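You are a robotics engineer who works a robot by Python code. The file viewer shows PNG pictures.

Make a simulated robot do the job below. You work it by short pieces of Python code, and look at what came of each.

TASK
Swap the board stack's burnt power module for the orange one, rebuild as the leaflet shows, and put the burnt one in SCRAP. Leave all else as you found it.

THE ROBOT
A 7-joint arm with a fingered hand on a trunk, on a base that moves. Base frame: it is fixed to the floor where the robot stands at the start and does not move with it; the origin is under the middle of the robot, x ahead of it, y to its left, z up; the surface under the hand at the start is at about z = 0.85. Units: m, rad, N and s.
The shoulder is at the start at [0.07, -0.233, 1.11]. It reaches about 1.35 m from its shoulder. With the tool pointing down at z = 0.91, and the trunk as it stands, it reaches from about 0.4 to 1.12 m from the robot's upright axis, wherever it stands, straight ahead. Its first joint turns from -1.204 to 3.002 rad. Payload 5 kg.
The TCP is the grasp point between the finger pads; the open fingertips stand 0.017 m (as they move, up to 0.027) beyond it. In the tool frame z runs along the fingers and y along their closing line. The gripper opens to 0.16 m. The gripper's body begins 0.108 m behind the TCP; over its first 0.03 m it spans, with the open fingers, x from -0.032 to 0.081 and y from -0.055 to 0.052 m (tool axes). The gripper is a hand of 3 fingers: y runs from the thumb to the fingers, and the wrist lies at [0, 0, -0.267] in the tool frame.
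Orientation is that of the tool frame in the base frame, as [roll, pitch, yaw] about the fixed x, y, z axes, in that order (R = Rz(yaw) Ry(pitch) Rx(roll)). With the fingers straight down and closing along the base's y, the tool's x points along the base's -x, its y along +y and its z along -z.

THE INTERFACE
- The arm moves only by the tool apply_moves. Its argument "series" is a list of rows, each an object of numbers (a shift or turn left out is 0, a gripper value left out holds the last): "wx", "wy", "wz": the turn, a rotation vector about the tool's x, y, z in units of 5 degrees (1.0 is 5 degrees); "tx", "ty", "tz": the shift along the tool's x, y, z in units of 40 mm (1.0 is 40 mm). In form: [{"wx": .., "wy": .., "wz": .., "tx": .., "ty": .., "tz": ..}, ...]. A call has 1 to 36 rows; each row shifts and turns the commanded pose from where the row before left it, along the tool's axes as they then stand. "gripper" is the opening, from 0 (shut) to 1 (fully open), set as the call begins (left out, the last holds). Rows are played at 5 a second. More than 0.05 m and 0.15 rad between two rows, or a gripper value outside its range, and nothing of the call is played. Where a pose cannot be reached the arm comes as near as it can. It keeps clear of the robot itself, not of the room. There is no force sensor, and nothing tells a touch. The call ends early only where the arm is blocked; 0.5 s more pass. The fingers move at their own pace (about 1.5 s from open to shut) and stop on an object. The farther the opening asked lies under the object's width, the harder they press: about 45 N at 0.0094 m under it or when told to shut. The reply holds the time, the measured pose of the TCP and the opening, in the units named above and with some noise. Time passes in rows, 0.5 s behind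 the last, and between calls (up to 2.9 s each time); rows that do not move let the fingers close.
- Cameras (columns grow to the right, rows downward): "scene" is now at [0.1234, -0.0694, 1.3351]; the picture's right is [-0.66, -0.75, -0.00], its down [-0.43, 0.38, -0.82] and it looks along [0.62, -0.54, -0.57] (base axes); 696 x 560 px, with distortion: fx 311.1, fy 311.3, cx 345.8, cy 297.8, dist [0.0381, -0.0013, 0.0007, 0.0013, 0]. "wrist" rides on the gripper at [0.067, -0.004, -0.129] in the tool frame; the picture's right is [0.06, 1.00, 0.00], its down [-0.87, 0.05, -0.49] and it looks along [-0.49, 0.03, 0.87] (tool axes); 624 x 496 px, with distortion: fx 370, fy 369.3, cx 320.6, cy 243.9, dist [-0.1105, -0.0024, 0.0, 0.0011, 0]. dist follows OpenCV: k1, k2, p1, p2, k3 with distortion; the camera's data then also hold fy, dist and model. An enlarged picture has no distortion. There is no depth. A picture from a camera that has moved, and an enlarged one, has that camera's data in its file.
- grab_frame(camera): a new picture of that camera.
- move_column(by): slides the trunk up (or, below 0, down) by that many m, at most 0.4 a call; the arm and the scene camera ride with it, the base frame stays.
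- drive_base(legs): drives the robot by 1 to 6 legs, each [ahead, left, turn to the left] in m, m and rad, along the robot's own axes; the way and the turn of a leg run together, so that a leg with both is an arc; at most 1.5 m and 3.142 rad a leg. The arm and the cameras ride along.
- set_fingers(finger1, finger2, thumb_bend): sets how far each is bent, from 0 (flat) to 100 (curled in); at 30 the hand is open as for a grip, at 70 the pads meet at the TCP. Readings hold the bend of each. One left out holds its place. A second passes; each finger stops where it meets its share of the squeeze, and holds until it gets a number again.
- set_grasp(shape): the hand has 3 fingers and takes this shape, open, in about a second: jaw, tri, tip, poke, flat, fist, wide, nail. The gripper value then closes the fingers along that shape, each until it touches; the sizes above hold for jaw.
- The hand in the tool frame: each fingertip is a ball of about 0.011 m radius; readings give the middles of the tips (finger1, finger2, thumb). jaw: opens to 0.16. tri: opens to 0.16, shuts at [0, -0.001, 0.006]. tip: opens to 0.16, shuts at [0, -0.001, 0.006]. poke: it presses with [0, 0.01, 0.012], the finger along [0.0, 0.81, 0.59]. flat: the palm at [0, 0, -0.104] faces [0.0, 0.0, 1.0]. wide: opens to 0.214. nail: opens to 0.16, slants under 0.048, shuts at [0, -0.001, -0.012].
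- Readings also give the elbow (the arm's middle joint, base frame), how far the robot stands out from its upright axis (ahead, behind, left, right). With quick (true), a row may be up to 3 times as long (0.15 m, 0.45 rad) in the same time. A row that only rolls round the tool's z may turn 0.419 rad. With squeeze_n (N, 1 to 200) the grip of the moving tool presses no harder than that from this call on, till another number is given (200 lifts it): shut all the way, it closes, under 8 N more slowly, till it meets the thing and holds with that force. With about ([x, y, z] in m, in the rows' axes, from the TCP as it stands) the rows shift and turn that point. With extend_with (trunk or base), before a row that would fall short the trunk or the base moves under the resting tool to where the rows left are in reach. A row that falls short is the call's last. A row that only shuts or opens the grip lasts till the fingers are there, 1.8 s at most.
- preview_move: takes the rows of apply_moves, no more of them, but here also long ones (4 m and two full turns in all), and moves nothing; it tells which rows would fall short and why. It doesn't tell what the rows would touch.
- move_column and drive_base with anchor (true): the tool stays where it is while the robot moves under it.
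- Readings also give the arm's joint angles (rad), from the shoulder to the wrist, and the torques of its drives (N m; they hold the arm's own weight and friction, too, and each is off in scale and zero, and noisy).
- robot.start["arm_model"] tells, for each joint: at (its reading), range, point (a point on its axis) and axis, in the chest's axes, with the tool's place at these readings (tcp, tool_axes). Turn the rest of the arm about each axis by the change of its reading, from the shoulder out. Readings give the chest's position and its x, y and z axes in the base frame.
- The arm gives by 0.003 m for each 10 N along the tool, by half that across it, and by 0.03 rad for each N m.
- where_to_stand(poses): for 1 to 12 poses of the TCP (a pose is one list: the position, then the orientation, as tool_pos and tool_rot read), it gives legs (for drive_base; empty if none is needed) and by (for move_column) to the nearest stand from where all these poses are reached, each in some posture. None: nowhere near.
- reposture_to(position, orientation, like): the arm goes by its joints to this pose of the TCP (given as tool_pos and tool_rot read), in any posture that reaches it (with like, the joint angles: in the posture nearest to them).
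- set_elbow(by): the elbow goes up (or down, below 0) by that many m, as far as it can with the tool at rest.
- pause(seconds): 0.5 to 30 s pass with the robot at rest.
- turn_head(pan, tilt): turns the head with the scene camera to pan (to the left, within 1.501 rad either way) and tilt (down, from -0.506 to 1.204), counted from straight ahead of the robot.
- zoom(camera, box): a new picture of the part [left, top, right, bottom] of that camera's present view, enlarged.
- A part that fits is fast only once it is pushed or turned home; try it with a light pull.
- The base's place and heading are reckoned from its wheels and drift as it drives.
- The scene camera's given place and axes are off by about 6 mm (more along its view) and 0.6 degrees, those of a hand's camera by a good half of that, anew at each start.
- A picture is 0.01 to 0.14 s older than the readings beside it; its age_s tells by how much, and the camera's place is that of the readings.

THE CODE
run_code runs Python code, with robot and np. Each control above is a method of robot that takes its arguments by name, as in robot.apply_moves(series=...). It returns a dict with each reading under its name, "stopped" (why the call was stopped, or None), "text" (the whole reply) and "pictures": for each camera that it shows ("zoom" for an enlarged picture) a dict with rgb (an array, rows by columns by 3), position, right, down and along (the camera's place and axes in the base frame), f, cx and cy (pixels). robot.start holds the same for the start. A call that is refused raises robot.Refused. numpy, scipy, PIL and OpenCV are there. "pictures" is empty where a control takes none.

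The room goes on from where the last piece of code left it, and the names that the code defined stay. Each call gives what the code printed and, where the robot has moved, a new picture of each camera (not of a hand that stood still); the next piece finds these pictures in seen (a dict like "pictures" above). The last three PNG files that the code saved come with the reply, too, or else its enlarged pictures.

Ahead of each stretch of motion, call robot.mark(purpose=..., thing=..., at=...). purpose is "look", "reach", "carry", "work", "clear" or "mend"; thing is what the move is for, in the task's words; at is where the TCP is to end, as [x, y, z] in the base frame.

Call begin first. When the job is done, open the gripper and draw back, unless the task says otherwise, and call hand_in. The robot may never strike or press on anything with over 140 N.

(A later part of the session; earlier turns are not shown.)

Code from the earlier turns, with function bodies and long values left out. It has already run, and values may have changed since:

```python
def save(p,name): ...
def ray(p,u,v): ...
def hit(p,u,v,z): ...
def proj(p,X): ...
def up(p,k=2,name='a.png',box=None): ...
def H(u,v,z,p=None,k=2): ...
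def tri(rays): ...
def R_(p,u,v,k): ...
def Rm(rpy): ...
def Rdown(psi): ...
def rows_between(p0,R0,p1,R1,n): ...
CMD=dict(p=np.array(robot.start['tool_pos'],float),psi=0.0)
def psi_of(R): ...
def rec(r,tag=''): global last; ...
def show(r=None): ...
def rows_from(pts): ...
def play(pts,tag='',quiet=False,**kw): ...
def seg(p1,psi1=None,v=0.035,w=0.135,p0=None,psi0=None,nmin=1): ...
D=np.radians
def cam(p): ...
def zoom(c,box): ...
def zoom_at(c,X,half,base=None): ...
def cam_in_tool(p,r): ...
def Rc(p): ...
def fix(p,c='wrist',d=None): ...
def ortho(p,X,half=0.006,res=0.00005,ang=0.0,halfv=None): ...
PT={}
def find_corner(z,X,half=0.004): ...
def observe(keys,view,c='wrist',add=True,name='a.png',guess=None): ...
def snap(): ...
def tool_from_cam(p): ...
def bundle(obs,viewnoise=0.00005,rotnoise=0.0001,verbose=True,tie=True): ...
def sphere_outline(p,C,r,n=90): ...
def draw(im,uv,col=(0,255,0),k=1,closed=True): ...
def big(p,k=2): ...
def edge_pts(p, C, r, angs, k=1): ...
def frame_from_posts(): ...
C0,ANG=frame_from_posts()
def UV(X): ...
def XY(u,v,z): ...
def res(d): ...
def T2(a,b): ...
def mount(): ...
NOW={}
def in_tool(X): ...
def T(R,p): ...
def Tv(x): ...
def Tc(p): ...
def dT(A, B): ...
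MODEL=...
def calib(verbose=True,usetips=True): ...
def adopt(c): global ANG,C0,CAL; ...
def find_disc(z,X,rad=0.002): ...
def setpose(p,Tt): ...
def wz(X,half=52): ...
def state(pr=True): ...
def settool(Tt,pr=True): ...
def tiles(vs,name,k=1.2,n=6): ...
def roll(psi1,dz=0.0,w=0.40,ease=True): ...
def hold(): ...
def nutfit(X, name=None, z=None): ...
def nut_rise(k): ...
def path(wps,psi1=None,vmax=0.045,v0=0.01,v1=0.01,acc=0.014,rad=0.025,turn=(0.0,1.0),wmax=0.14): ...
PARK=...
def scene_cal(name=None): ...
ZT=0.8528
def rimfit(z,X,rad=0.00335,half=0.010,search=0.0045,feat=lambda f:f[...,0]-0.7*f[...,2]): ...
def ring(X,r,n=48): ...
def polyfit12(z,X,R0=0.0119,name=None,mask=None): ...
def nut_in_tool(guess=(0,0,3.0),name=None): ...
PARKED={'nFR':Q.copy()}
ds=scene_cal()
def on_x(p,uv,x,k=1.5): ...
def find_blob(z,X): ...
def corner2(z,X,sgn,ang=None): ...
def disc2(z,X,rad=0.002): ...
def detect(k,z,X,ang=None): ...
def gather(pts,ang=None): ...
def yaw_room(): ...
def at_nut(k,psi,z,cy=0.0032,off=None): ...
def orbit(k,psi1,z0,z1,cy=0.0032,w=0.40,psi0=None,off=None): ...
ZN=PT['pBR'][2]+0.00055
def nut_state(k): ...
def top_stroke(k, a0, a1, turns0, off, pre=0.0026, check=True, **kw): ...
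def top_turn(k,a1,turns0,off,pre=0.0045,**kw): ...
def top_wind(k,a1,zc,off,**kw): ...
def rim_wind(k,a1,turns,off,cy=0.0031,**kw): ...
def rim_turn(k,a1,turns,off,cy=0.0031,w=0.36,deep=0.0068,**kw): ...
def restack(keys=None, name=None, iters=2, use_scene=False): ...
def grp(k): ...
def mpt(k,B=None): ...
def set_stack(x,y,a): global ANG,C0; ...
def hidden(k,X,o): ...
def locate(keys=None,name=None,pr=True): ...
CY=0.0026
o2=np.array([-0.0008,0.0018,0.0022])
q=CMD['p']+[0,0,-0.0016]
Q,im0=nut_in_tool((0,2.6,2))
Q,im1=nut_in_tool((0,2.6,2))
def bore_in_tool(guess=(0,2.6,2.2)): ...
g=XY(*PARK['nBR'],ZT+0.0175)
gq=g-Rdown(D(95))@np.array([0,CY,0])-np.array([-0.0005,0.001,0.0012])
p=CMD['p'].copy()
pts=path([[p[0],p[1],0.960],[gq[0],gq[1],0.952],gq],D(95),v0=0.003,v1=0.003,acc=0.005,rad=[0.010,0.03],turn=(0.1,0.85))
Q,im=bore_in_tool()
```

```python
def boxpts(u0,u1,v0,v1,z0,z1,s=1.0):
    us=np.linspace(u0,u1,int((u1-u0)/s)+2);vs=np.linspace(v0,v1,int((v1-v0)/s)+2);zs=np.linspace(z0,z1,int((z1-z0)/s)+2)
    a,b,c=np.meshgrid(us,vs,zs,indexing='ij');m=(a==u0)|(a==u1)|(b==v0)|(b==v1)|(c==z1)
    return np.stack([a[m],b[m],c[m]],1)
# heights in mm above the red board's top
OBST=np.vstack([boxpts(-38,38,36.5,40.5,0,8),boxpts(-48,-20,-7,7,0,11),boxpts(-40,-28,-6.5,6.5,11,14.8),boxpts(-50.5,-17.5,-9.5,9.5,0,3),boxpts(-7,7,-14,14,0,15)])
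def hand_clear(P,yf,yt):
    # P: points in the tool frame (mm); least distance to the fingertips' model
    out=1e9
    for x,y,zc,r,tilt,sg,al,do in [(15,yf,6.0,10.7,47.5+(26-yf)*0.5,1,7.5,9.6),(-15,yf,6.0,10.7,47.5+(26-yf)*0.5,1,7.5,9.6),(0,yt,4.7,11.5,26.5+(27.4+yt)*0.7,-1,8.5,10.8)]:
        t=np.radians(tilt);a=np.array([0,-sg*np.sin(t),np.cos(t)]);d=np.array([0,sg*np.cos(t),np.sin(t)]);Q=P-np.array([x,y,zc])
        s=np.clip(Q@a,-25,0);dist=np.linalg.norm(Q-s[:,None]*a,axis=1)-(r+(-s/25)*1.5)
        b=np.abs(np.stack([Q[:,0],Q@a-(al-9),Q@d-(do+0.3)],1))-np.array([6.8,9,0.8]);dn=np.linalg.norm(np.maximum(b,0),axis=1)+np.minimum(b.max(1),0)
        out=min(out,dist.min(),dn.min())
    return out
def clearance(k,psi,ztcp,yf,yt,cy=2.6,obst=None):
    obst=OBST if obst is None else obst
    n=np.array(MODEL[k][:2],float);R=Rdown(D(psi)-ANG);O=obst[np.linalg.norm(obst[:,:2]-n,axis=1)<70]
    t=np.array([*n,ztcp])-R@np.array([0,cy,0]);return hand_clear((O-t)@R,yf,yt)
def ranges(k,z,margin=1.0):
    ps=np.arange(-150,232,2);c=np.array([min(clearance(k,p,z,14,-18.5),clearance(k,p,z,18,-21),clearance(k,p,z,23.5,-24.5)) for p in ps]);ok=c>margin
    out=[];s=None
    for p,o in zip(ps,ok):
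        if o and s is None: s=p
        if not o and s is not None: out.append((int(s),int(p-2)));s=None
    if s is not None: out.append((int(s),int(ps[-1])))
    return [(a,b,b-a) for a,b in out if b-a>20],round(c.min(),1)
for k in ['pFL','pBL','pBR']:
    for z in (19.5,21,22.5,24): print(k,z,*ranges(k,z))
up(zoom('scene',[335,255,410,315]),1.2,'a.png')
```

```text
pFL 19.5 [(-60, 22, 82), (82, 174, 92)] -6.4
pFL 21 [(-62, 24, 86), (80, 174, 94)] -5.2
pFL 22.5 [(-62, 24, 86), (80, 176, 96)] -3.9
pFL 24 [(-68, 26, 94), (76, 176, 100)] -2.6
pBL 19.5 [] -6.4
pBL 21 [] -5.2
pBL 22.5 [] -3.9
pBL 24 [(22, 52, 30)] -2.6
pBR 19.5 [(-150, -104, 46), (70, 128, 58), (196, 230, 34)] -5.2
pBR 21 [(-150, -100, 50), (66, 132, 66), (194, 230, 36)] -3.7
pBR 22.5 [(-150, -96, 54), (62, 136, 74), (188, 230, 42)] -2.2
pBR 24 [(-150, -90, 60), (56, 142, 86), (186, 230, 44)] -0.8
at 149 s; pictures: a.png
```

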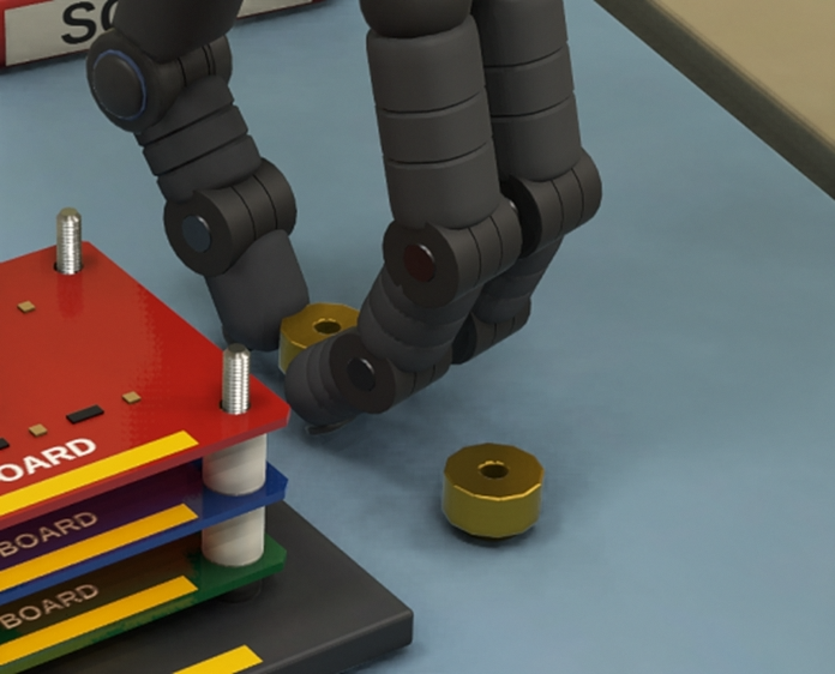

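```python
import matplotlib
matplotlib.use('Agg')
import matplotlib.pyplot as plt
fig,ax=plt.subplots(2,1,figsize=(12,8));ps=np.arange(-140,230,3)
for a,z in zip(ax,(20.5,22)):
    for yf,yt in [(14,-18.5),(16,-20.3),(20,-22),(23,-24)]:
        a.plot(ps,[clearance('pBL',p,z,yf,yt) for p in ps],label=str((yf,yt)))
    a.grid();a.legend();a.set_title('BL z=%g'%z);a.set_xticks(np.arange(-140,230,20))
fig.savefig('a.png',dpi=90)
```

```text
Traceback (most recent call last):
  File "code59", line 1, in <module>
    import matplotlib
ModuleNotFoundError: No module named 'matplotlib'
at 149 s; pictures: none, as the robot has not moved
```

```python
for p in range(-140,230,8):
    print(p,*[np.round([clearance('pBL',p,z,yf,yt) for yf,yt in [(14,-18.5),(16,-20.3),(20,-22),(23,-24)]],1) for z in (20.5,22)])
```

```text
-140 [-2.9 -3.8 -4.2 -4.2] [-1.6 -2.4 -2.7 -2.7]
-132 [-3.5 -3.9 -4.1 -3.4] [-2.1 -2.4 -2.7 -2. ]
-124 [-3.3 -3.7 -3.1 -1.5] [-1.9 -2.2 -1.8 -0.4]
-116 [-2.9 -2.7 -1.1  0.9] [-1.6 -1.4  0.   1.8]
-108 [-1.6 -0.9  1.4  3.7] [-0.5  0.1  2.3  4.4]
-100 [0.2 1.3 2.4 2.1] [1.2 2.2 3.  2.7]
-92 [-0.3 -0.4 -0.6 -1.3] [ 0.7  0.9  0.1 -0.5]
-84 [-0.7 -1.7 -2.9 -4. ] [-0.7 -0.9 -2.  -3. ]
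-76 [-1.1 -2.5 -3.9 -5.3] [-0.6 -1.7 -2.9 -4.1]
-68 [-0.8 -1.9 -3.1 -4.5] [-0.8 -1.1 -2.2 -3.4]
-60 [-0.8 -1.  -2.2 -3.8] [-0.2 -0.6 -1.4 -3. ]
-52 [ 0.1 -0.7 -0.7 -1.7] [ 0.5 -0.4 -0.8 -1.1]
-44 [2.8 1.9 1.1 0.1] [3.3 2.4 1.5 0.6]
-36 [2.5 2.9 3.5 4.1] [3.4 3.8 4.3 4.5]
-28 [0.2 0.5 0.9 1.4] [1.3 1.5 1.9 2.4]
-20 [-1.8 -1.7 -1.5 -1.2] [-0.6 -0.4 -0.3 -0. ]
-12 [-3.2 -3.2 -3.2 -3.1] [-1.8 -1.8 -1.7 -1.7]
-4 [-3.6 -3.7 -3.7 -3.7] [-2.1 -2.2 -2.2 -2.2]
4 [-3.6 -3.7 -3.7 -3.7] [-2.1 -2.2 -2.2 -2.2]
12 [-3.1 -3.3 -3.1 -2.8] [-1.7 -1.8 -1.7 -1.4]
20 [-1.8 -1.8 -1.5 -0.8] [-0.5 -0.5 -0.2  0.3]
28 [0.2 0.4 0.8 1.5] [1.3 1.4 1.8 2.5]
36 [2.5 2.9 3.4 4.2] [3.  3.7 4.2 5. ]
44 [1.3 1.2 1.6 2.5] [2.  1.2 2.1 3. ]
52 [ 0.7  0.1 -0.8 -0.7] [ 1.5  0.8 -0.2 -0.1]
60 [-0.5 -0.9 -2.4 -3.3] [-0.5 -0.5 -1.5 -2.5]
68 [-0.5 -1.1 -3.  -4.6] [ 0.6 -0.4 -1.9 -3.5]
76 [ 0.1 -0.5 -2.4 -4.1] [ 0.8  0.4 -1.2 -2.9]
84 [-0.5 -1.3 -3.  -4.4] [ 0.7 -0.1 -1.9 -3.3]
92 [ 0.2 -0.6 -2.5 -4. ] [ 1.4  0.6 -1.3 -2.8]
100 [ 0.   1.  -0.7 -2.1] [ 1.   2.1  0.5 -0.9]
108 [-1.8 -1.   1.5  0.2] [-0.7  0.1  2.4  0.8]
116 [-3.1 -2.8 -1.   0.2] [-1.8 -1.5  0.1  0.9]
124 [-3.4 -3.8 -3.  -1.6] [-2.1 -2.4 -1.7 -0.8]
132 [-3.2 -3.9 -4.1 -3.8] [-1.9 -2.4 -2.6 -2.6]
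140 [-2.7 -3.6 -4.2 -4.6] [-1.4 -2.2 -2.7 -3.5]
148 [-1.5 -2.6 -4.1 -4.4] [-0.3 -1.4 -2.6 -3.4]
156 [-0.5 -0.9 -2.8 -3.3] [ 0.7 -0.5 -1.5 -2.1]
164 [ 0.3 -0.2 -0.6 -1.3] [ 1.5  0.3 -0.3 -0.6]
172 [2.9 2.9 1.9 1.2] [3.4 3.1 2.8 2. ]
180 [4.6 4.9 4.6 3.9] [5.  5.3 5.3 4.6]
188 [3.2 2.7 1.7 0.9] [3.7 3.2 2.2 1.4]
196 [ 0.4 -0.1 -0.8 -1.4] [ 1.3  0.4 -0.8 -0.8]
204 [-0.8 -1.  -2.7 -3.5] [ 0.4 -0.7 -1.4 -2.1]
212 [-1.6 -2.7 -4.  -4.2] [-0.5 -1.5 -2.6 -2.7]
220 [-2.9 -3.8 -4.2 -4.2] [-1.6 -2.4 -2.7 -2.7]
228 [-3.5 -3.9 -4.1 -3.4] [-2.1 -2.4 -2.7 -2. ]
at 149 s; pictures: none, as the robot has not moved
```

```python
robot.mark(purpose='clear',thing='back right nut',at=list(NOW['p']+[0,0,0.08]))
p=CMD['p'].copy()
play([(p-[0,0,0.001],CMD['psi'])]+[(p-[0,0,0.001],CMD['psi'])],'open',gripper=0.18,quiet=True)
state(False);PARKED['nBR']=bore_in_tool()[0];print(PARKED)
OL=np.array([-0.0008,0.0006,0.0018])
robot.mark(purpose='reach',thing='front left nut',at=[*PT['pFL'][:2],0.945])
gq=at_nut('pFL',0,0.9625,0,OL);p=CMD['p'].copy()
pts=path([[p[0],p[1],0.975],gq],D(0),v0=0.008,v1=0.004,rad=0.03,turn=(0.2,1.0))
pts+=orbit('pFL',D(-118),0.9625,0.9525,0,psi0=D(0),off=OL)
print(len(pts));play(pts,'toFL');state(False);locate();print(in_tool(PT['pFL']),yaw_room());h,im=nut_state('pFL');tiles([im],'a.png',1.2)
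```

```text
bore in tool [1.6918 1.3984 2.1924] r 3.29
{'nFR': array([ 0.5883, -0.5776,  0.8674]), 'nBR': array([ 0.6557, -0.5894,  0.8678])}
22
t 156.2 stop None cmd [ 0.6157 -0.3853  0.9507] -118.0 err mm [-1.3411  2.0963  3.4   ] rot err [-0.0003 -0.0005  0.0499] w 0.0296
   j [-0.745, 2.147, 0.969, 2.119, -1.461, 0.414, 3.023] tq [31.51, 19.35, 14.21, -4.06, 0.19, -0.21, -0.07] tips [[0.0149, 0.024, 0.0062], [-0.0144, 0.0248, 0.0062], [-0.0003, -0.0254, 0.0041]] chest z 1.1095
  feats pFR pFL pBL s1 s2 s3 s4 r1 r4 q0 q2 (0 dropped) max 0.16 shift [ 0.0173 -0.1233  0.1025  0.0015  0.4385  0.5591] {'r': [-0.7, -0.8, 0.5]}
  TCP [ 0.6151 -0.3838  0.954 ] off [-0.5925  1.5151  3.2663  0.2987 -0.8145 50.7875]
[-0.9338  0.184  26.9782] (np.float64(-118.00000000000001), np.float64(221.9931556306305))
  nut top over post tip mm 0.65 -> turns 0.10 sideways -0.00 bore r 3.39 tip seen True
at 156 s; pictures: scene, wrist, a.png
```

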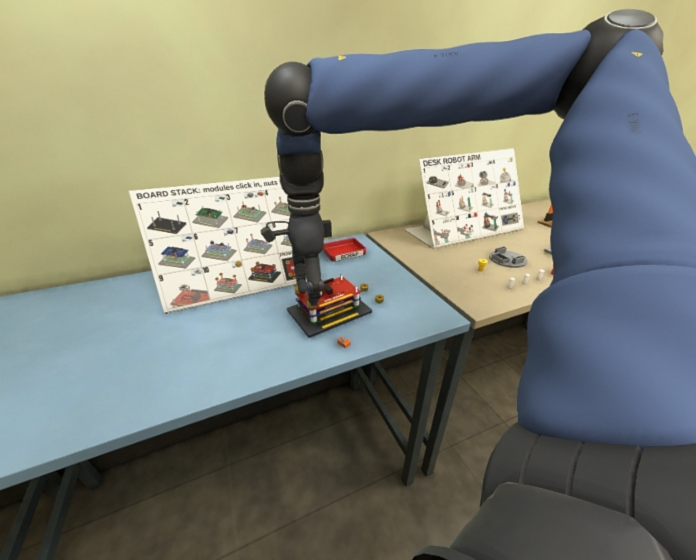

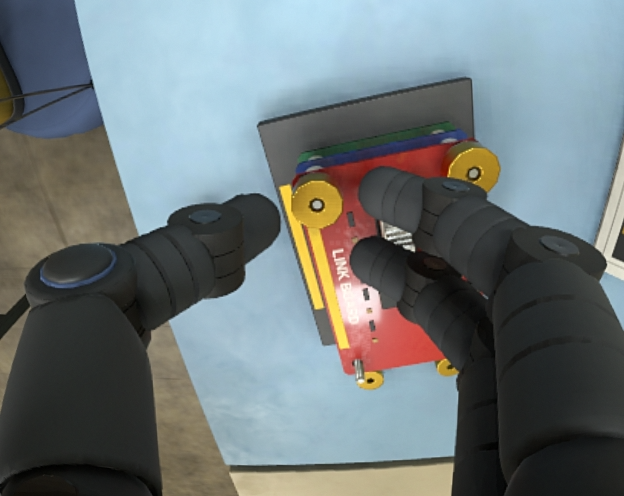

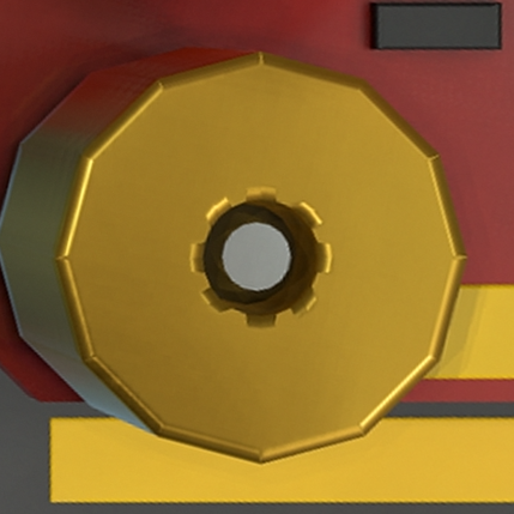

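```python
def top_turn(k,a1,turns0,off,pre=0.0078,w=0.36,a0=None,**kw):
    a0=np.degrees(CMD['psi']) if a0 is None else a0;zc=ZN+turns0*0.001+0.0172;zc1=min(max(zc+(a1-a0)/360*0.001,ZN+0.0172),ZN+0.0200)
    pts=[(at_nut(k,D(a0),zc-f*pre,0,off),D(a0)) for f in (0.1,0.7,1.0)]+orbit(k,D(a1),zc-pre,zc1-pre,0,w=w,psi0=D(a0),off=off)
    if 'gripper' in kw: pts=hold()+pts
    play(pts,k+'top',**kw);return zc1
def top_wind(k,a1,zc,off,clear=0.003,**kw):
    zu=zc+clear
    play([(at_nut(k,CMD['psi'],zc-0.001,0,off),CMD['psi']),(at_nut(k,CMD['psi'],zu,0,off),CMD['psi'])]+orbit(k,D(a1),zu,zu,0,w=0.415,off=off),k+'wind',**kw)
def nut_side(k):
    # the nut's rise from the scene camera: an enlarged side view
    base=robot.grab_frame(camera='scene')['pictures']['scene'];z=fix(zoom_at('scene',PT[k],58,fix(base,d=ds)),d=ds)
    u,v=proj(z,PT[k])[0].astype(int);return z['rgb'][v-60:v+110,u-85:u+85]
robot.mark(purpose='work',thing='front left nut',at=[*PT['pFL'][:2],0.945])
s0=nut_side('pFL')
zc=top_turn('pFL',218,0,OL,a0=-112,gripper=0.0,squeeze_n=5);state(False);locate();print(in_tool(PT['pFL']),yaw_room());s1=nut_side('pFL')
tiles([s0,s1],'a.png',4)
z=wz(PT['pFL']);tiles([ortho(z,PT['pFL'],0.02,0.00007,ANG)[0]],'b.png',1.2)
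```

```text
t 162.0 stop None cmd [ 0.6157 -0.3853  0.9361] 218.0 err mm [-1.3411  1.5963  8.6457] rot err [0.0033 0.0001 0.0518] w 0.0
   j [-0.436, 2.379, 0.433, 2.145, -1.019, 0.504, -2.78] tq [22.79, 19.04, 5.96, -3.97, -0.36, -0.78, 0.14] tips [[0.0151, 0.0054, 0.0044], [-0.0151, 0.0051, 0.0049], [0.0005, -0.0075, 0.0028]] chest z 1.1083
  feats pBL q7 (0 dropped) max 0.01 shift [0.1993 0.4198 0.0281 0.0044 0.0268 0.0731] {'r': [-0.7, -0.6, 0.0]}
  TCP [ 0.6152 -0.3835  0.9448] off [-0.5179  1.833   8.7649  3.1905 -0.0037 52.1994]
[-1.058   0.7895 17.8276] (np.float64(-112.02368999535415), np.float64(228.02676141478943))
at 162 s; pictures: scene, wrist, a.png, b.png
```

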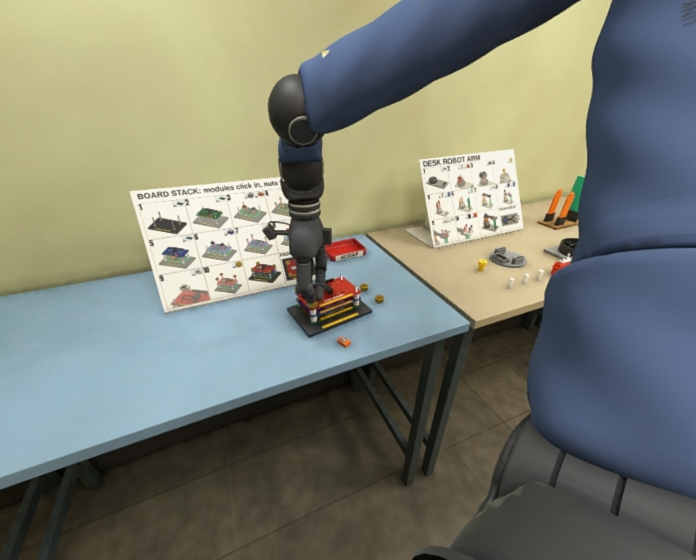

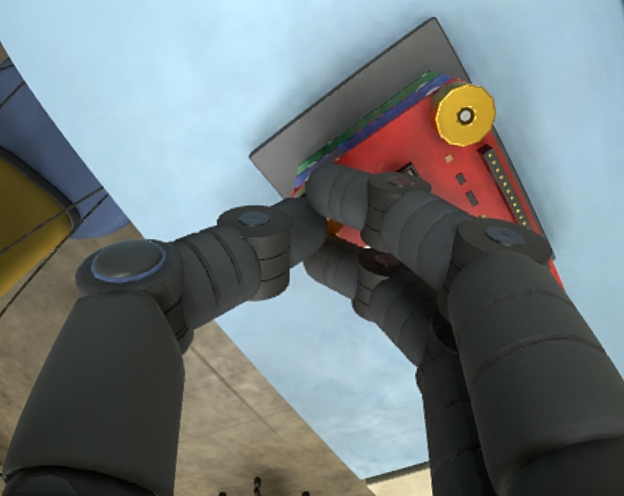

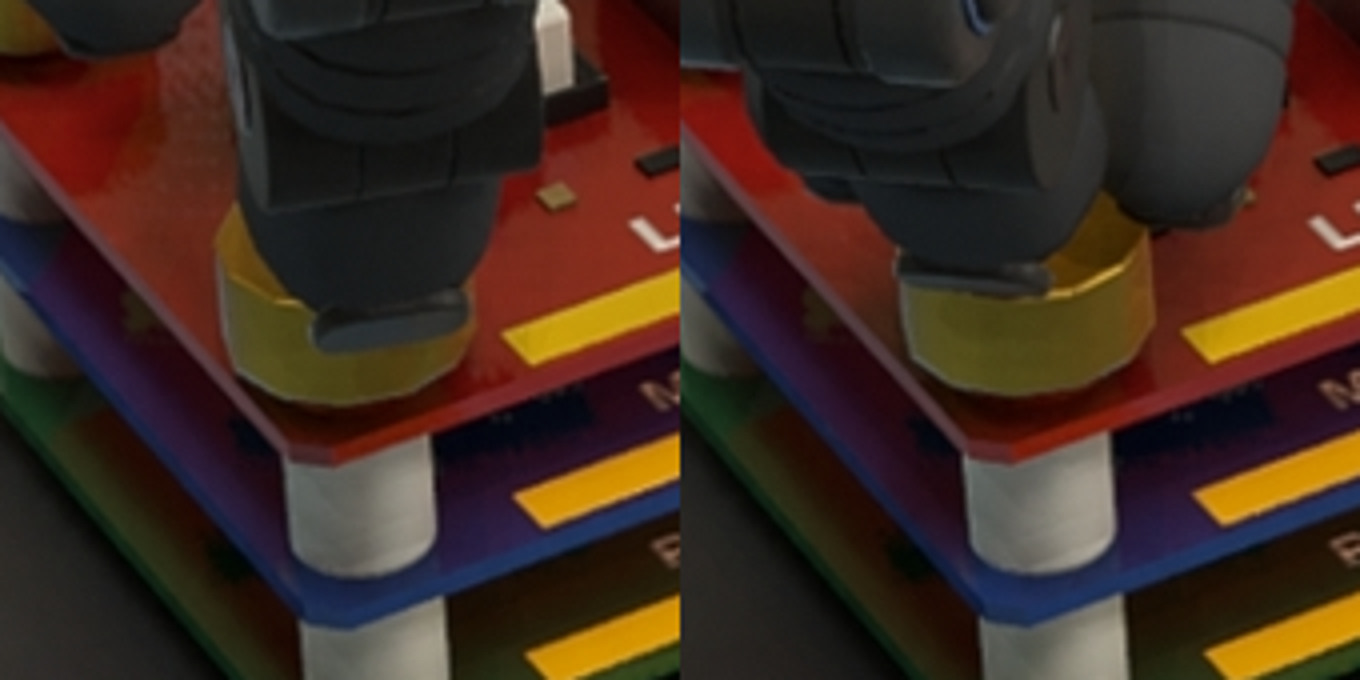

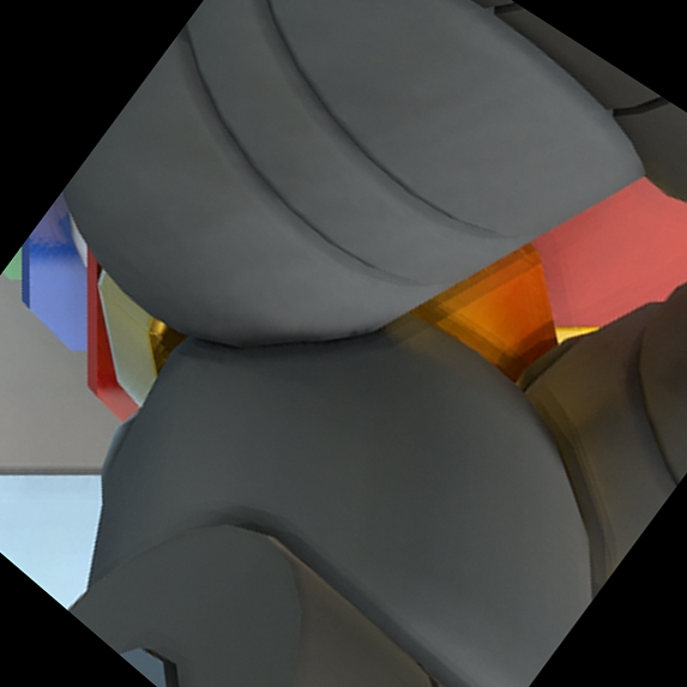

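```python
CMD['psi']+=0.0505
top_wind('pFL',-100,zc,OL,quiet=True);zc=top_turn('pFL',220,0.9,OL,quiet=True);s2=nut_side('pFL')
top_wind('pFL',-100,zc,OL,quiet=True);zc=top_turn('pFL',220,1.8,OL);s3=nut_side('pFL')
zu=zc+0.003
play([(at_nut('pFL',CMD['psi'],zc-0.001,0,OL),CMD['psi']),(at_nut('pFL',CMD['psi'],zu,0,OL),CMD['psi']-0.1)],'lift',quiet=True)
play(orbit('pFL',D(90),zu,zu-0.002,0.001,w=0.4,off=OL),'wind',gripper=0.026/0.16);state(False);locate();print(in_tool(PT['pFL']));h,im=nut_state('pFL')
tiles([s2,s3],'a.png',4);tiles([im],'b.png',1.2)
```

```text
t 179.9 stop None cmd [ 0.6157 -0.3853  0.9378] 220.0 err mm [-0.8411  2.6963  9.6735] rot err [0.0019 0.0003 0.0049] w 0.0
   j [-0.405, 2.423, 0.377, 2.152, -0.955, 0.518, -2.747] tq [24.97, 21.9, 7.52, -2.68, -0.68, -0.03, 0.06] tips [[0.0151, 0.0054, 0.0044], [-0.0151, 0.0051, 0.0049], [0.0001, -0.0069, 0.0026]] chest z 1.1091
t 183.1 stop None cmd [ 0.6167 -0.3853  0.9466] 90.0 err mm [-0.7411  1.7963  4.5735] rot err [ 0.003  -0.0004  0.0008] w 0.0249
   j [-0.501, 2.293, 0.579, 2.136, -1.168, 0.483, -0.522] tq [28.24, 21.12, 13.99, -6.58, 0.1, -0.18, -0.02] tips [[0.0154, 0.0234, 0.0073], [-0.0147, 0.0231, 0.0058], [-0.0008, -0.0253, 0.0049]] chest z 1.1103
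  feats pFL pBL s2 s3 r2 r3 q2 q5 q6 q7 (0 dropped) max 0.07 shift [ 0.4486 -0.2895  0.196   0.3465  0.3097 -0.4828] {'r': [-0.8, -0.7, 0.6]}
  TCP [ 0.6171 -0.3849  0.9514] off [0.3173 0.4037 4.7344 2.5812 0.3015 0.8373]
[-0.1351  2.1098 24.3744]
  nut top over post tip mm 3.29 -> turns 2.74 sideways -0.00 bore r 3.46 tip seen True
at 183 s; pictures: scene, wrist, a.png, b.png
```

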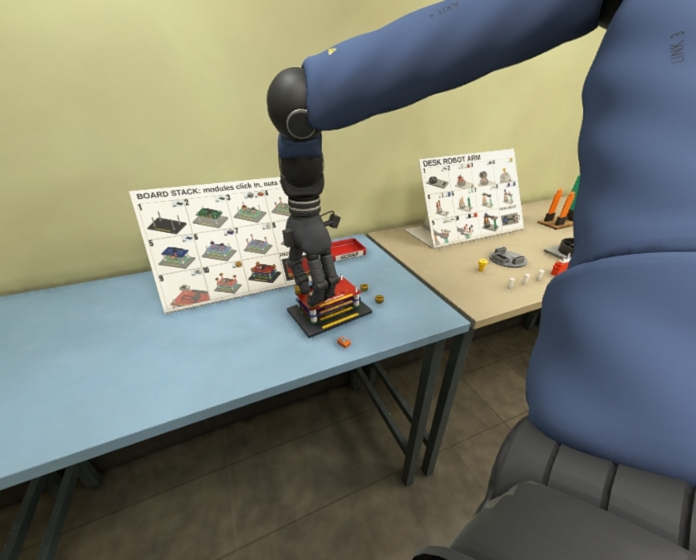

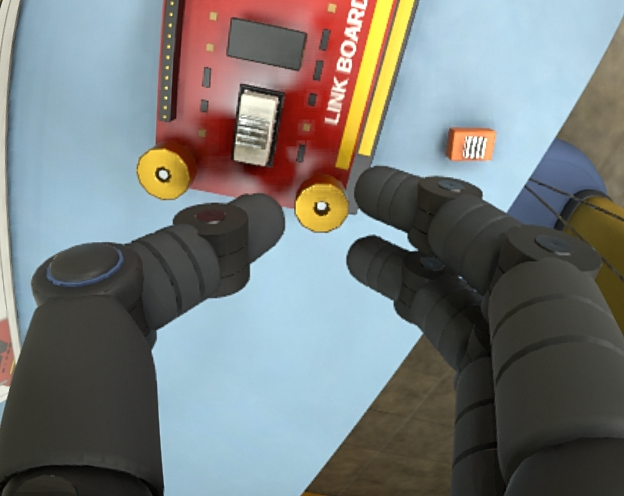

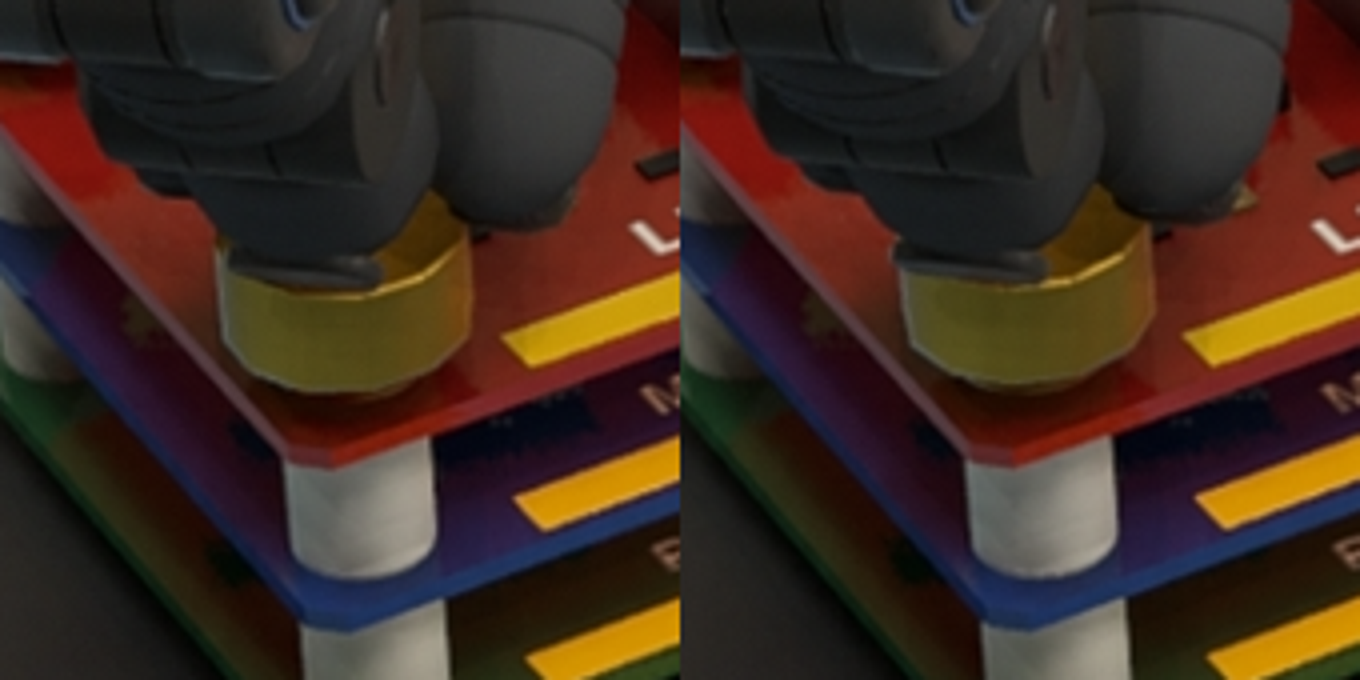

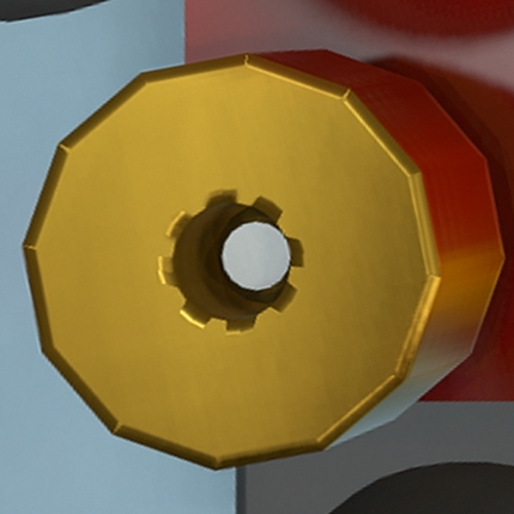

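```python
def goto_nut(k,z,cy=CY,v=0.005,**kw):
    off=NOW['off'].copy();q=at_nut(k,CMD['psi'],z,cy,off)
    pts=seg(q,v=v);pts=pts[:-1]+[((pts[-2][0] if len(pts)>1 else CMD['p'])*0.25+q*0.75,CMD['psi']),(q,CMD['psi'])]
    play(pts,k+'deep',**kw);state(False);locate();print('  post in tool',in_tool(PT[k]))
robot.mark(purpose='reach',thing='front left nut',at=[*PT['pFL'][:2],0.9326])
goto_nut('pFL',0.9330)
up(wz(PT['pFL'],80),1.3,'a.png')
```

```text
t 184.4 stop None cmd [ 0.6172 -0.3851  0.9283] 90.0 err mm [-1.5238  1.5     3.8344] rot err [ 0.003  -0.0004  0.0008] w 0.0249
   j [-0.524, 2.288, 0.569, 2.145, -1.148, 0.452, -0.513] tq [32.32, 20.47, 12.46, -5.93, 0.15, -0.13, 0.14] tips [[0.0154, 0.0234, 0.0073], [-0.0147, 0.0231, 0.0058], [-0.0008, -0.0253, 0.0049]] chest z 1.1103
  feats pFL pBL s2 s3 r2 r3 q2 q5 q6 q7 (0 dropped) max 0.06 shift [0.3972 0.1051 0.303  0.0813 0.4508 0.7559] {'r': [-0.8, -0.7, 1.1]}
  TCP [ 0.6168 -0.3852  0.9326] off [-0.4159 -0.1314  4.3367  2.8303  0.485   1.9823]
  post in tool [-0.5229  1.8631  5.6171]
at 184 s; pictures: scene, wrist, a.png
```

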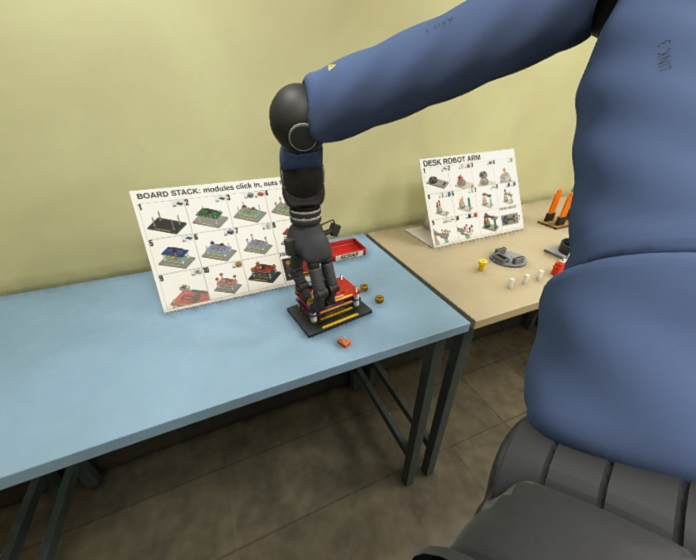

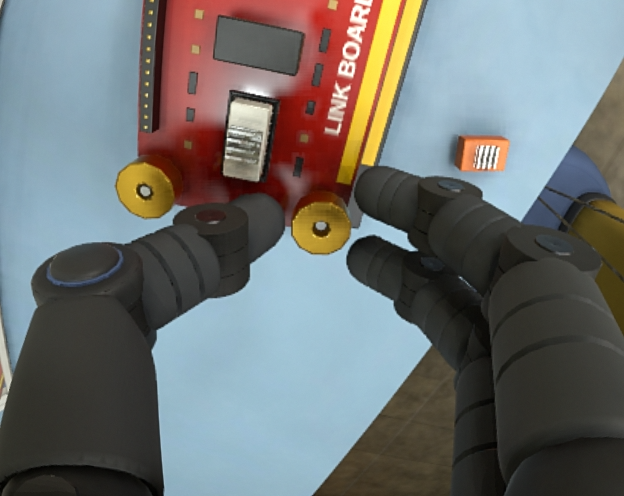

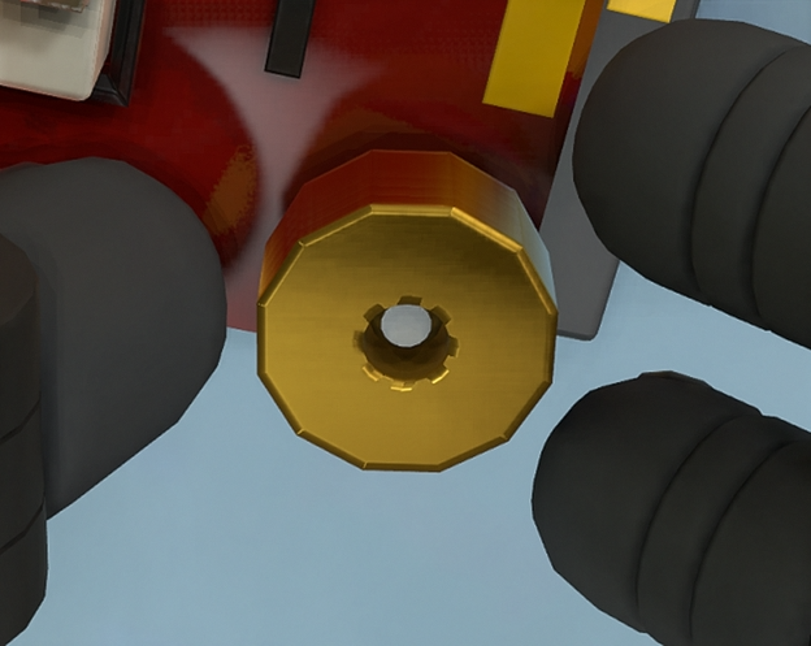

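```python
robot.mark(purpose='work',thing='front left nut',at=[*PT['pFL'][:2],0.937])
off=NOW['off'].copy()
play(hold(),'close',gripper=0.0,squeeze_n=6,quiet=True)
pts=[(at_nut('pFL',CMD['psi'],0.9326,CY,off),CMD['psi'])]+orbit('pFL',D(168),0.9326,0.9342,CY,w=0.25,off=off+[0,0.0005,0])
pts+=seg(pts[-1][0]+[0,0,0.004],pts[-1][1],v=0.0015,p0=pts[-1][0],psi0=pts[-1][1])
play(pts,'last');state(False);locate();print(in_tool(PT['pFL']));Q,im=bore_in_tool();tiles([im],'a.png',1.3)
```

```text
t 188.2 stop None cmd [ 0.6159 -0.3825  0.9339] 168.0 err mm [-1.3975 -0.3782  4.0367] rot err [-0.0009  0.0033 -0.0006] w 0.0132
   j [-0.471, 2.347, 0.487, 2.15, -1.072, 0.482, -1.854] tq [29.31, 20.8, 11.99, -4.17, 0.1, 0.35, 0.06] tips [[0.0148, 0.014, 0.0054], [-0.0148, 0.0142, 0.0052], [-0.0001, -0.0184, 0.0042]] chest z 1.11
  feats pFR pFL pBL r1 r2 r4 q0 q1 q3 q4 q5 q6 q7 (0 dropped) max 0.12 shift [ 0.462   0.4565  0.7515 -0.0131  1.1759 -0.8058] {'r': [-0.7, -0.8, 0.3]}
  TCP [ 0.6155 -0.3821  0.9383] off [-0.4255  0.3752  4.4845 -0.258   4.0027 -2.0537]
[ 0.06    2.5921 11.3628]
  bore in tool [2.9254 2.391  2.1885] r 3.22
at 188 s; pictures: scene, wrist, a.png
```

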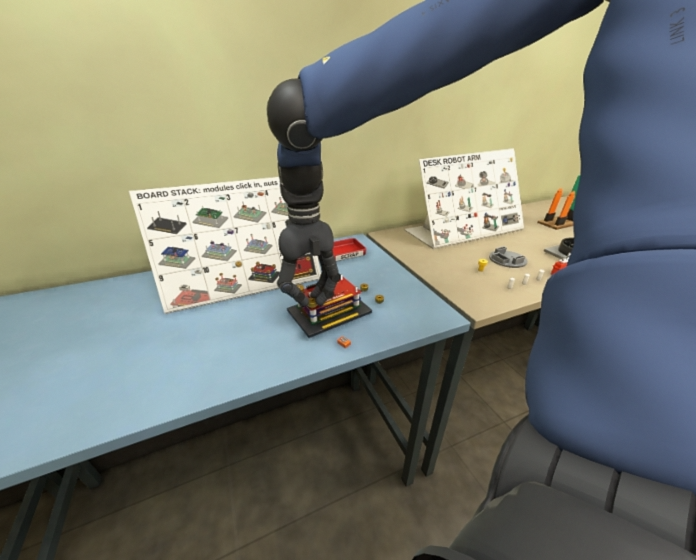

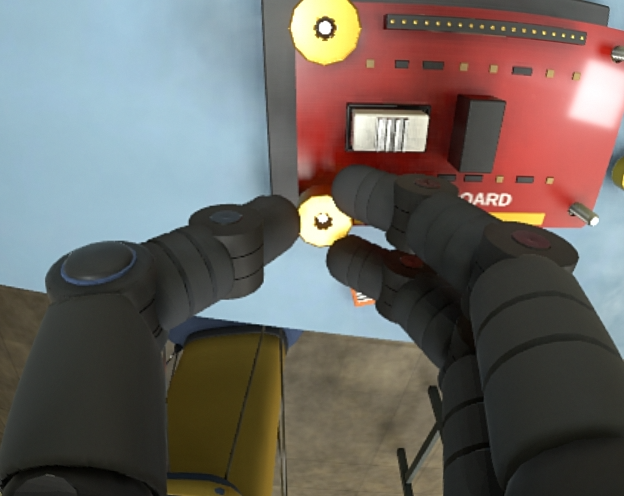

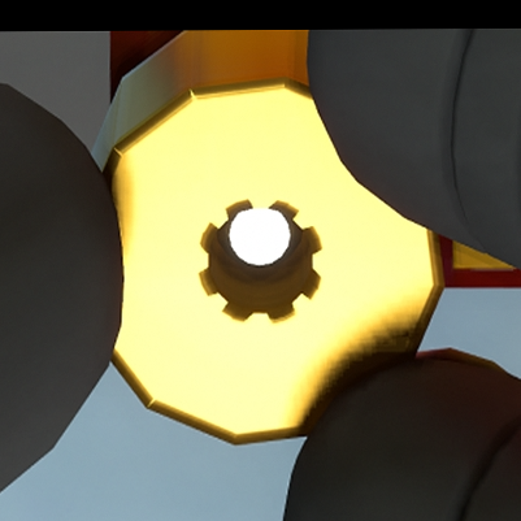

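```python
off=NOW['off'].copy()
play(hold()+orbit('pFL',D(86),0.9375,0.9335,CY,w=0.35,off=off),'wind',gripper=0.026/0.16,quiet=True);state(False);locate();print(in_tool(PT['pFL']));nut_state('pFL')
off=NOW['off'].copy();q=at_nut('pFL',CMD['psi'],0.9325,CY,off)
play([(q,CMD['psi'])],'set',quiet=True)
play(hold(),'close',gripper=0.0,squeeze_n=10,quiet=True)
pts=orbit('pFL',D(172),0.9325,0.9340,CY,w=0.25,off=off+[0,0.0005,0])
play(pts,'last');state(False);locate();print(in_tool(PT['pFL']));h,im=nut_state('pFL');tiles([im],'a.png',1.3)
```

```text
feats pFL pBL s2 s3 r2 r3 q2 q5 q6 q7 (0 dropped) max 0.05 shift [ 0.5917 -0.1626  0.0258  0.1132  0.0716 -0.5436] {'r': [-0.8, -0.7, 1.0]}
  TCP [ 0.6178 -0.3845  0.9338] off [-0.1259  0.708   4.8088  5.9093  1.7235 -2.1181]
[0.3984 2.8602 6.8407]
  nut top over post tip mm 3.36 -> turns 2.81 sideways -0.02 bore r 3.46 tip seen True
t 194.8 stop None cmd [ 0.6154 -0.3833  0.9292] 172.0 err mm [-0.2288  1.1296  4.3088] rot err [-0.0005  0.0011  0.0046] w 0.0109
   j [-0.475, 2.347, 0.483, 2.152, -1.065, 0.475, -1.929] tq [30.48, 20.44, 12.01, -5.6, -0.24, -0.05, 0.1] tips [[0.0152, 0.0151, 0.0061], [-0.0149, 0.0148, 0.0062], [-0.0002, -0.0186, 0.0048]] chest z 1.1098
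  feats pFR pBL q0 q1 q4 q5 q6 q7 (0 dropped) max 0.11 shift [-0.0282  0.7167  0.3622 -0.3043  0.0091  0.5356] {'r': [-0.6, -0.8, 0.9]}
  TCP [ 0.6151 -0.382   0.9341] off [-0.3134  1.3565  4.9002 -1.2203  1.5577  5.7811]
[0.2004 2.7121 7.1073]
  nut top over post tip mm 6.30 -> turns 5.75 sideways -0.67 bore r 3.72 tip seen False
at 195 s; pictures: scene, wrist, a.png
```

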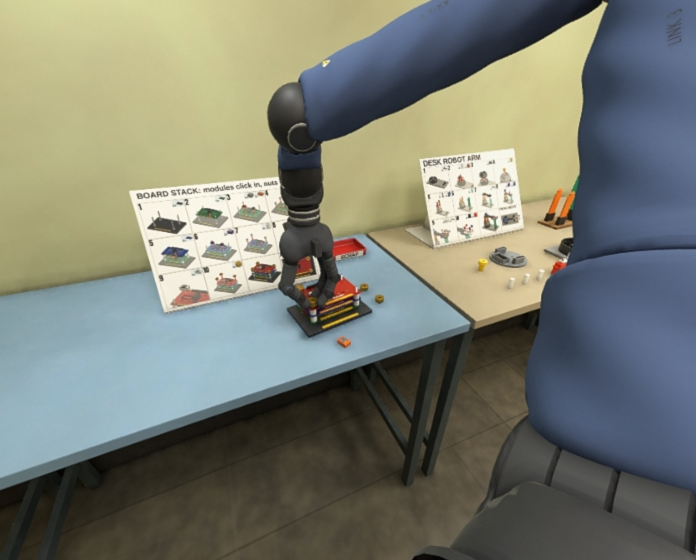

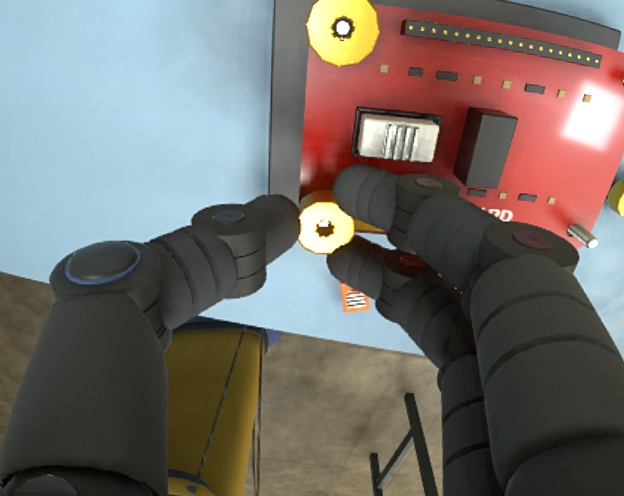

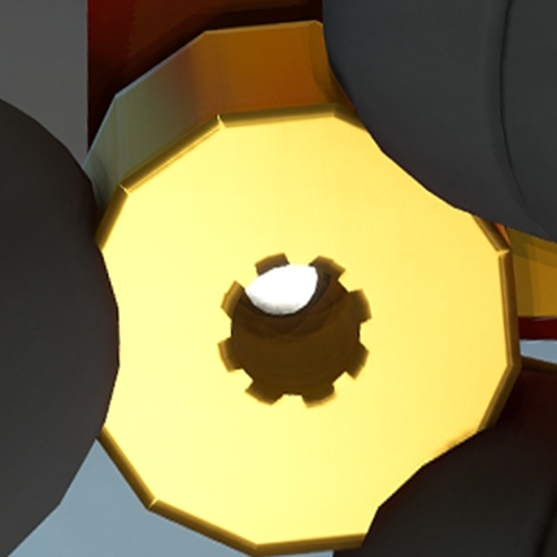

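```python
def park_nut(n,psi,thing,offp):
    g=XY(*PARK[n],ZT+0.0172);gq=g-Rdown(D(psi))@np.array([0,CY,0])-offp
    robot.mark(purpose='carry',thing=thing,at=list(g));p=CMD['p'].copy()
    pts=path([[p[0],p[1],0.957],[gq[0],gq[1],0.950],gq],D(psi),v0=0.003,v1=0.003,acc=0.005,rad=[0.010,0.03],turn=(0.1,0.85))
    play(pts,'park',squeeze_n=6);state();return bore_in_tool()
bore_in_tool()
Q,im=park_nut('nFL',81,'front left nut',np.array([-0.0005,0.001,0.0025]));tiles([im],'a.png',1.3)
```

```text
bore in tool [0.0973 3.292  2.2008] r 3.53
t 198.5 stop None cmd [ 0.6294 -0.312   0.8675] 81.0 err mm [-1.8687  2.1683  4.1   ] rot err [0.0032 0.0011 0.0039] w 0.0117
   j [-0.695, 2.382, 0.656, 2.171, -1.049, 0.363, -0.195] tq [35.52, 15.13, 13.41, -4.11, 0.28, 0.0, -0.17] tips [[0.0149, 0.0162, 0.0058], [-0.0147, 0.016, 0.0059], [-0.0002, -0.0186, 0.0048]] chest z 1.1094
  TCP [ 0.6281 -0.3108  0.8715] off [-1.233   1.138   4.0052  3.122   2.3525  4.2917]
  bore in tool [-0.0748  3.9109  2.2039] r 3.31
at 199 s; pictures: scene, wrist, a.png
```

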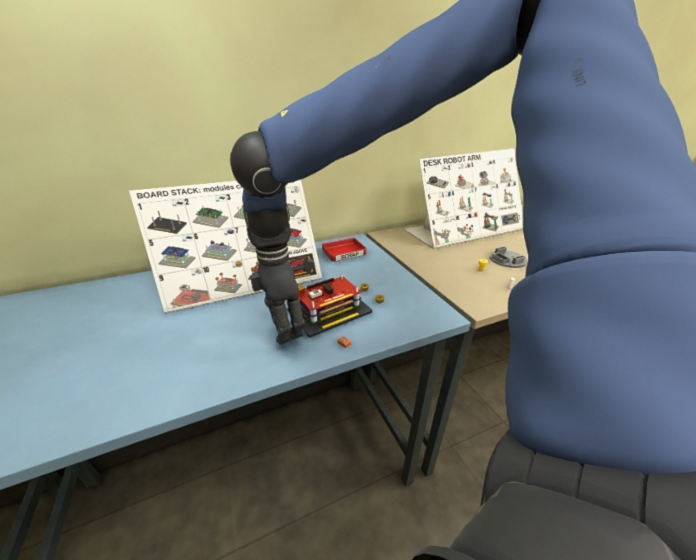

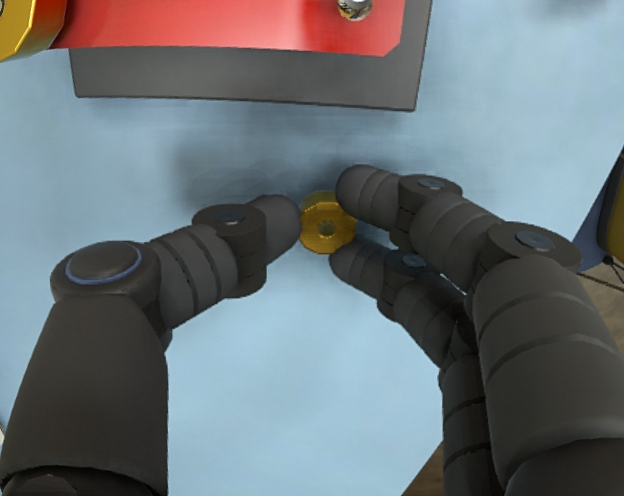

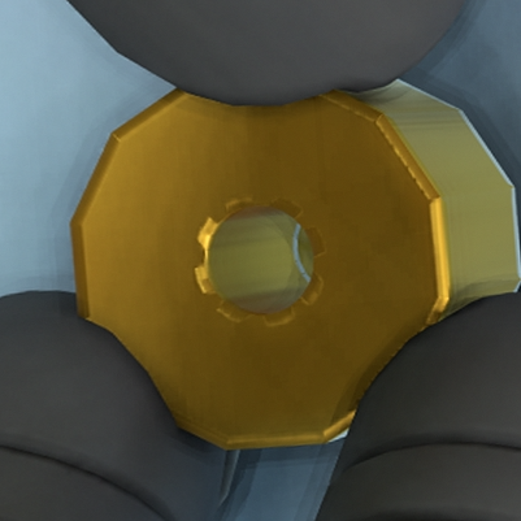

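```python
def release_nut(n,thing):
    dz=np.clip(NOW['p'][2]-(ZT+0.0171),0,0.004);p=CMD['p']-[0,0,dz]
    if dz>0.0006: play([(p,CMD['psi'])],'set',quiet=True)
    robot.mark(purpose='clear',thing=thing,at=list(NOW['p']+[0,0,0.08]))
    play(hold(),'open',gripper=0.18,quiet=True);state();PARKED[n]=bore_in_tool()[0]
release_nut('nFL','front left nut')
OL=np.array([-0.0006,0.0009,0.003])
robot.mark(purpose='reach',thing='back left nut',at=[*PT['pBL'][:2],0.945])
gq=at_nut('pBL',0,0.9545,0,OL);p=CMD['p'].copy()
play(path([[p[0],p[1],0.965],gq+[0,0,0.008],gq],D(15),v0=0.008,v1=0.004,rad=[0.03,0.006],turn=(0.25,0.95)),'toBL');state(False);locate();print(in_tool(PT['pBL']),yaw_room());h,im=nut_state('pBL');tiles([im],'a.png',1.2)
```

```text
TCP [ 0.6285 -0.3108  0.8714] off [-0.887   1.1364  5.4898  3.409   0.9968  5.5159]
  bore in tool [1.5573 2.7605 2.1952] r 3.24
t 203.2 stop None cmd [ 0.6847 -0.3962  0.9515] 15.0 err mm [-0.6335  2.7987  5.7   ] rot err [ 0.003  -0.0013  0.0038] w 0.0279
   j [-0.623, 2.32, 0.67, 1.965, -1.229, 0.49, 0.682] tq [33.5, 19.19, 13.15, -5.6, 0.22, -0.03, -0.02] tips [[0.0149, 0.025, 0.0068], [-0.015, 0.0256, 0.0075], [0.0, -0.0261, 0.005]] chest z 1.1102
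  feats pFL pBL r2 r3 q2 q3 q4 q5 q6 q7 (0 dropped) max 0.05 shift [ 0.1438 -1.3226  0.0815  0.2353 -0.0416 -0.5876] {'r': [-0.8, -0.7, 0.4]}
  TCP [ 0.6843 -0.3956  0.9568] off [-0.4652  0.6008  5.2864  3.6025 -1.4607  2.7859]
[ 0.1218  0.2317 29.7995] (np.float64(-115.00412371518381), np.float64(224.9890319154467))
  nut top over post tip mm 0.59 -> turns 0.04 sideways 0.00 bore r 3.36 tip seen True
at 203 s; pictures: scene, wrist, a.png
```

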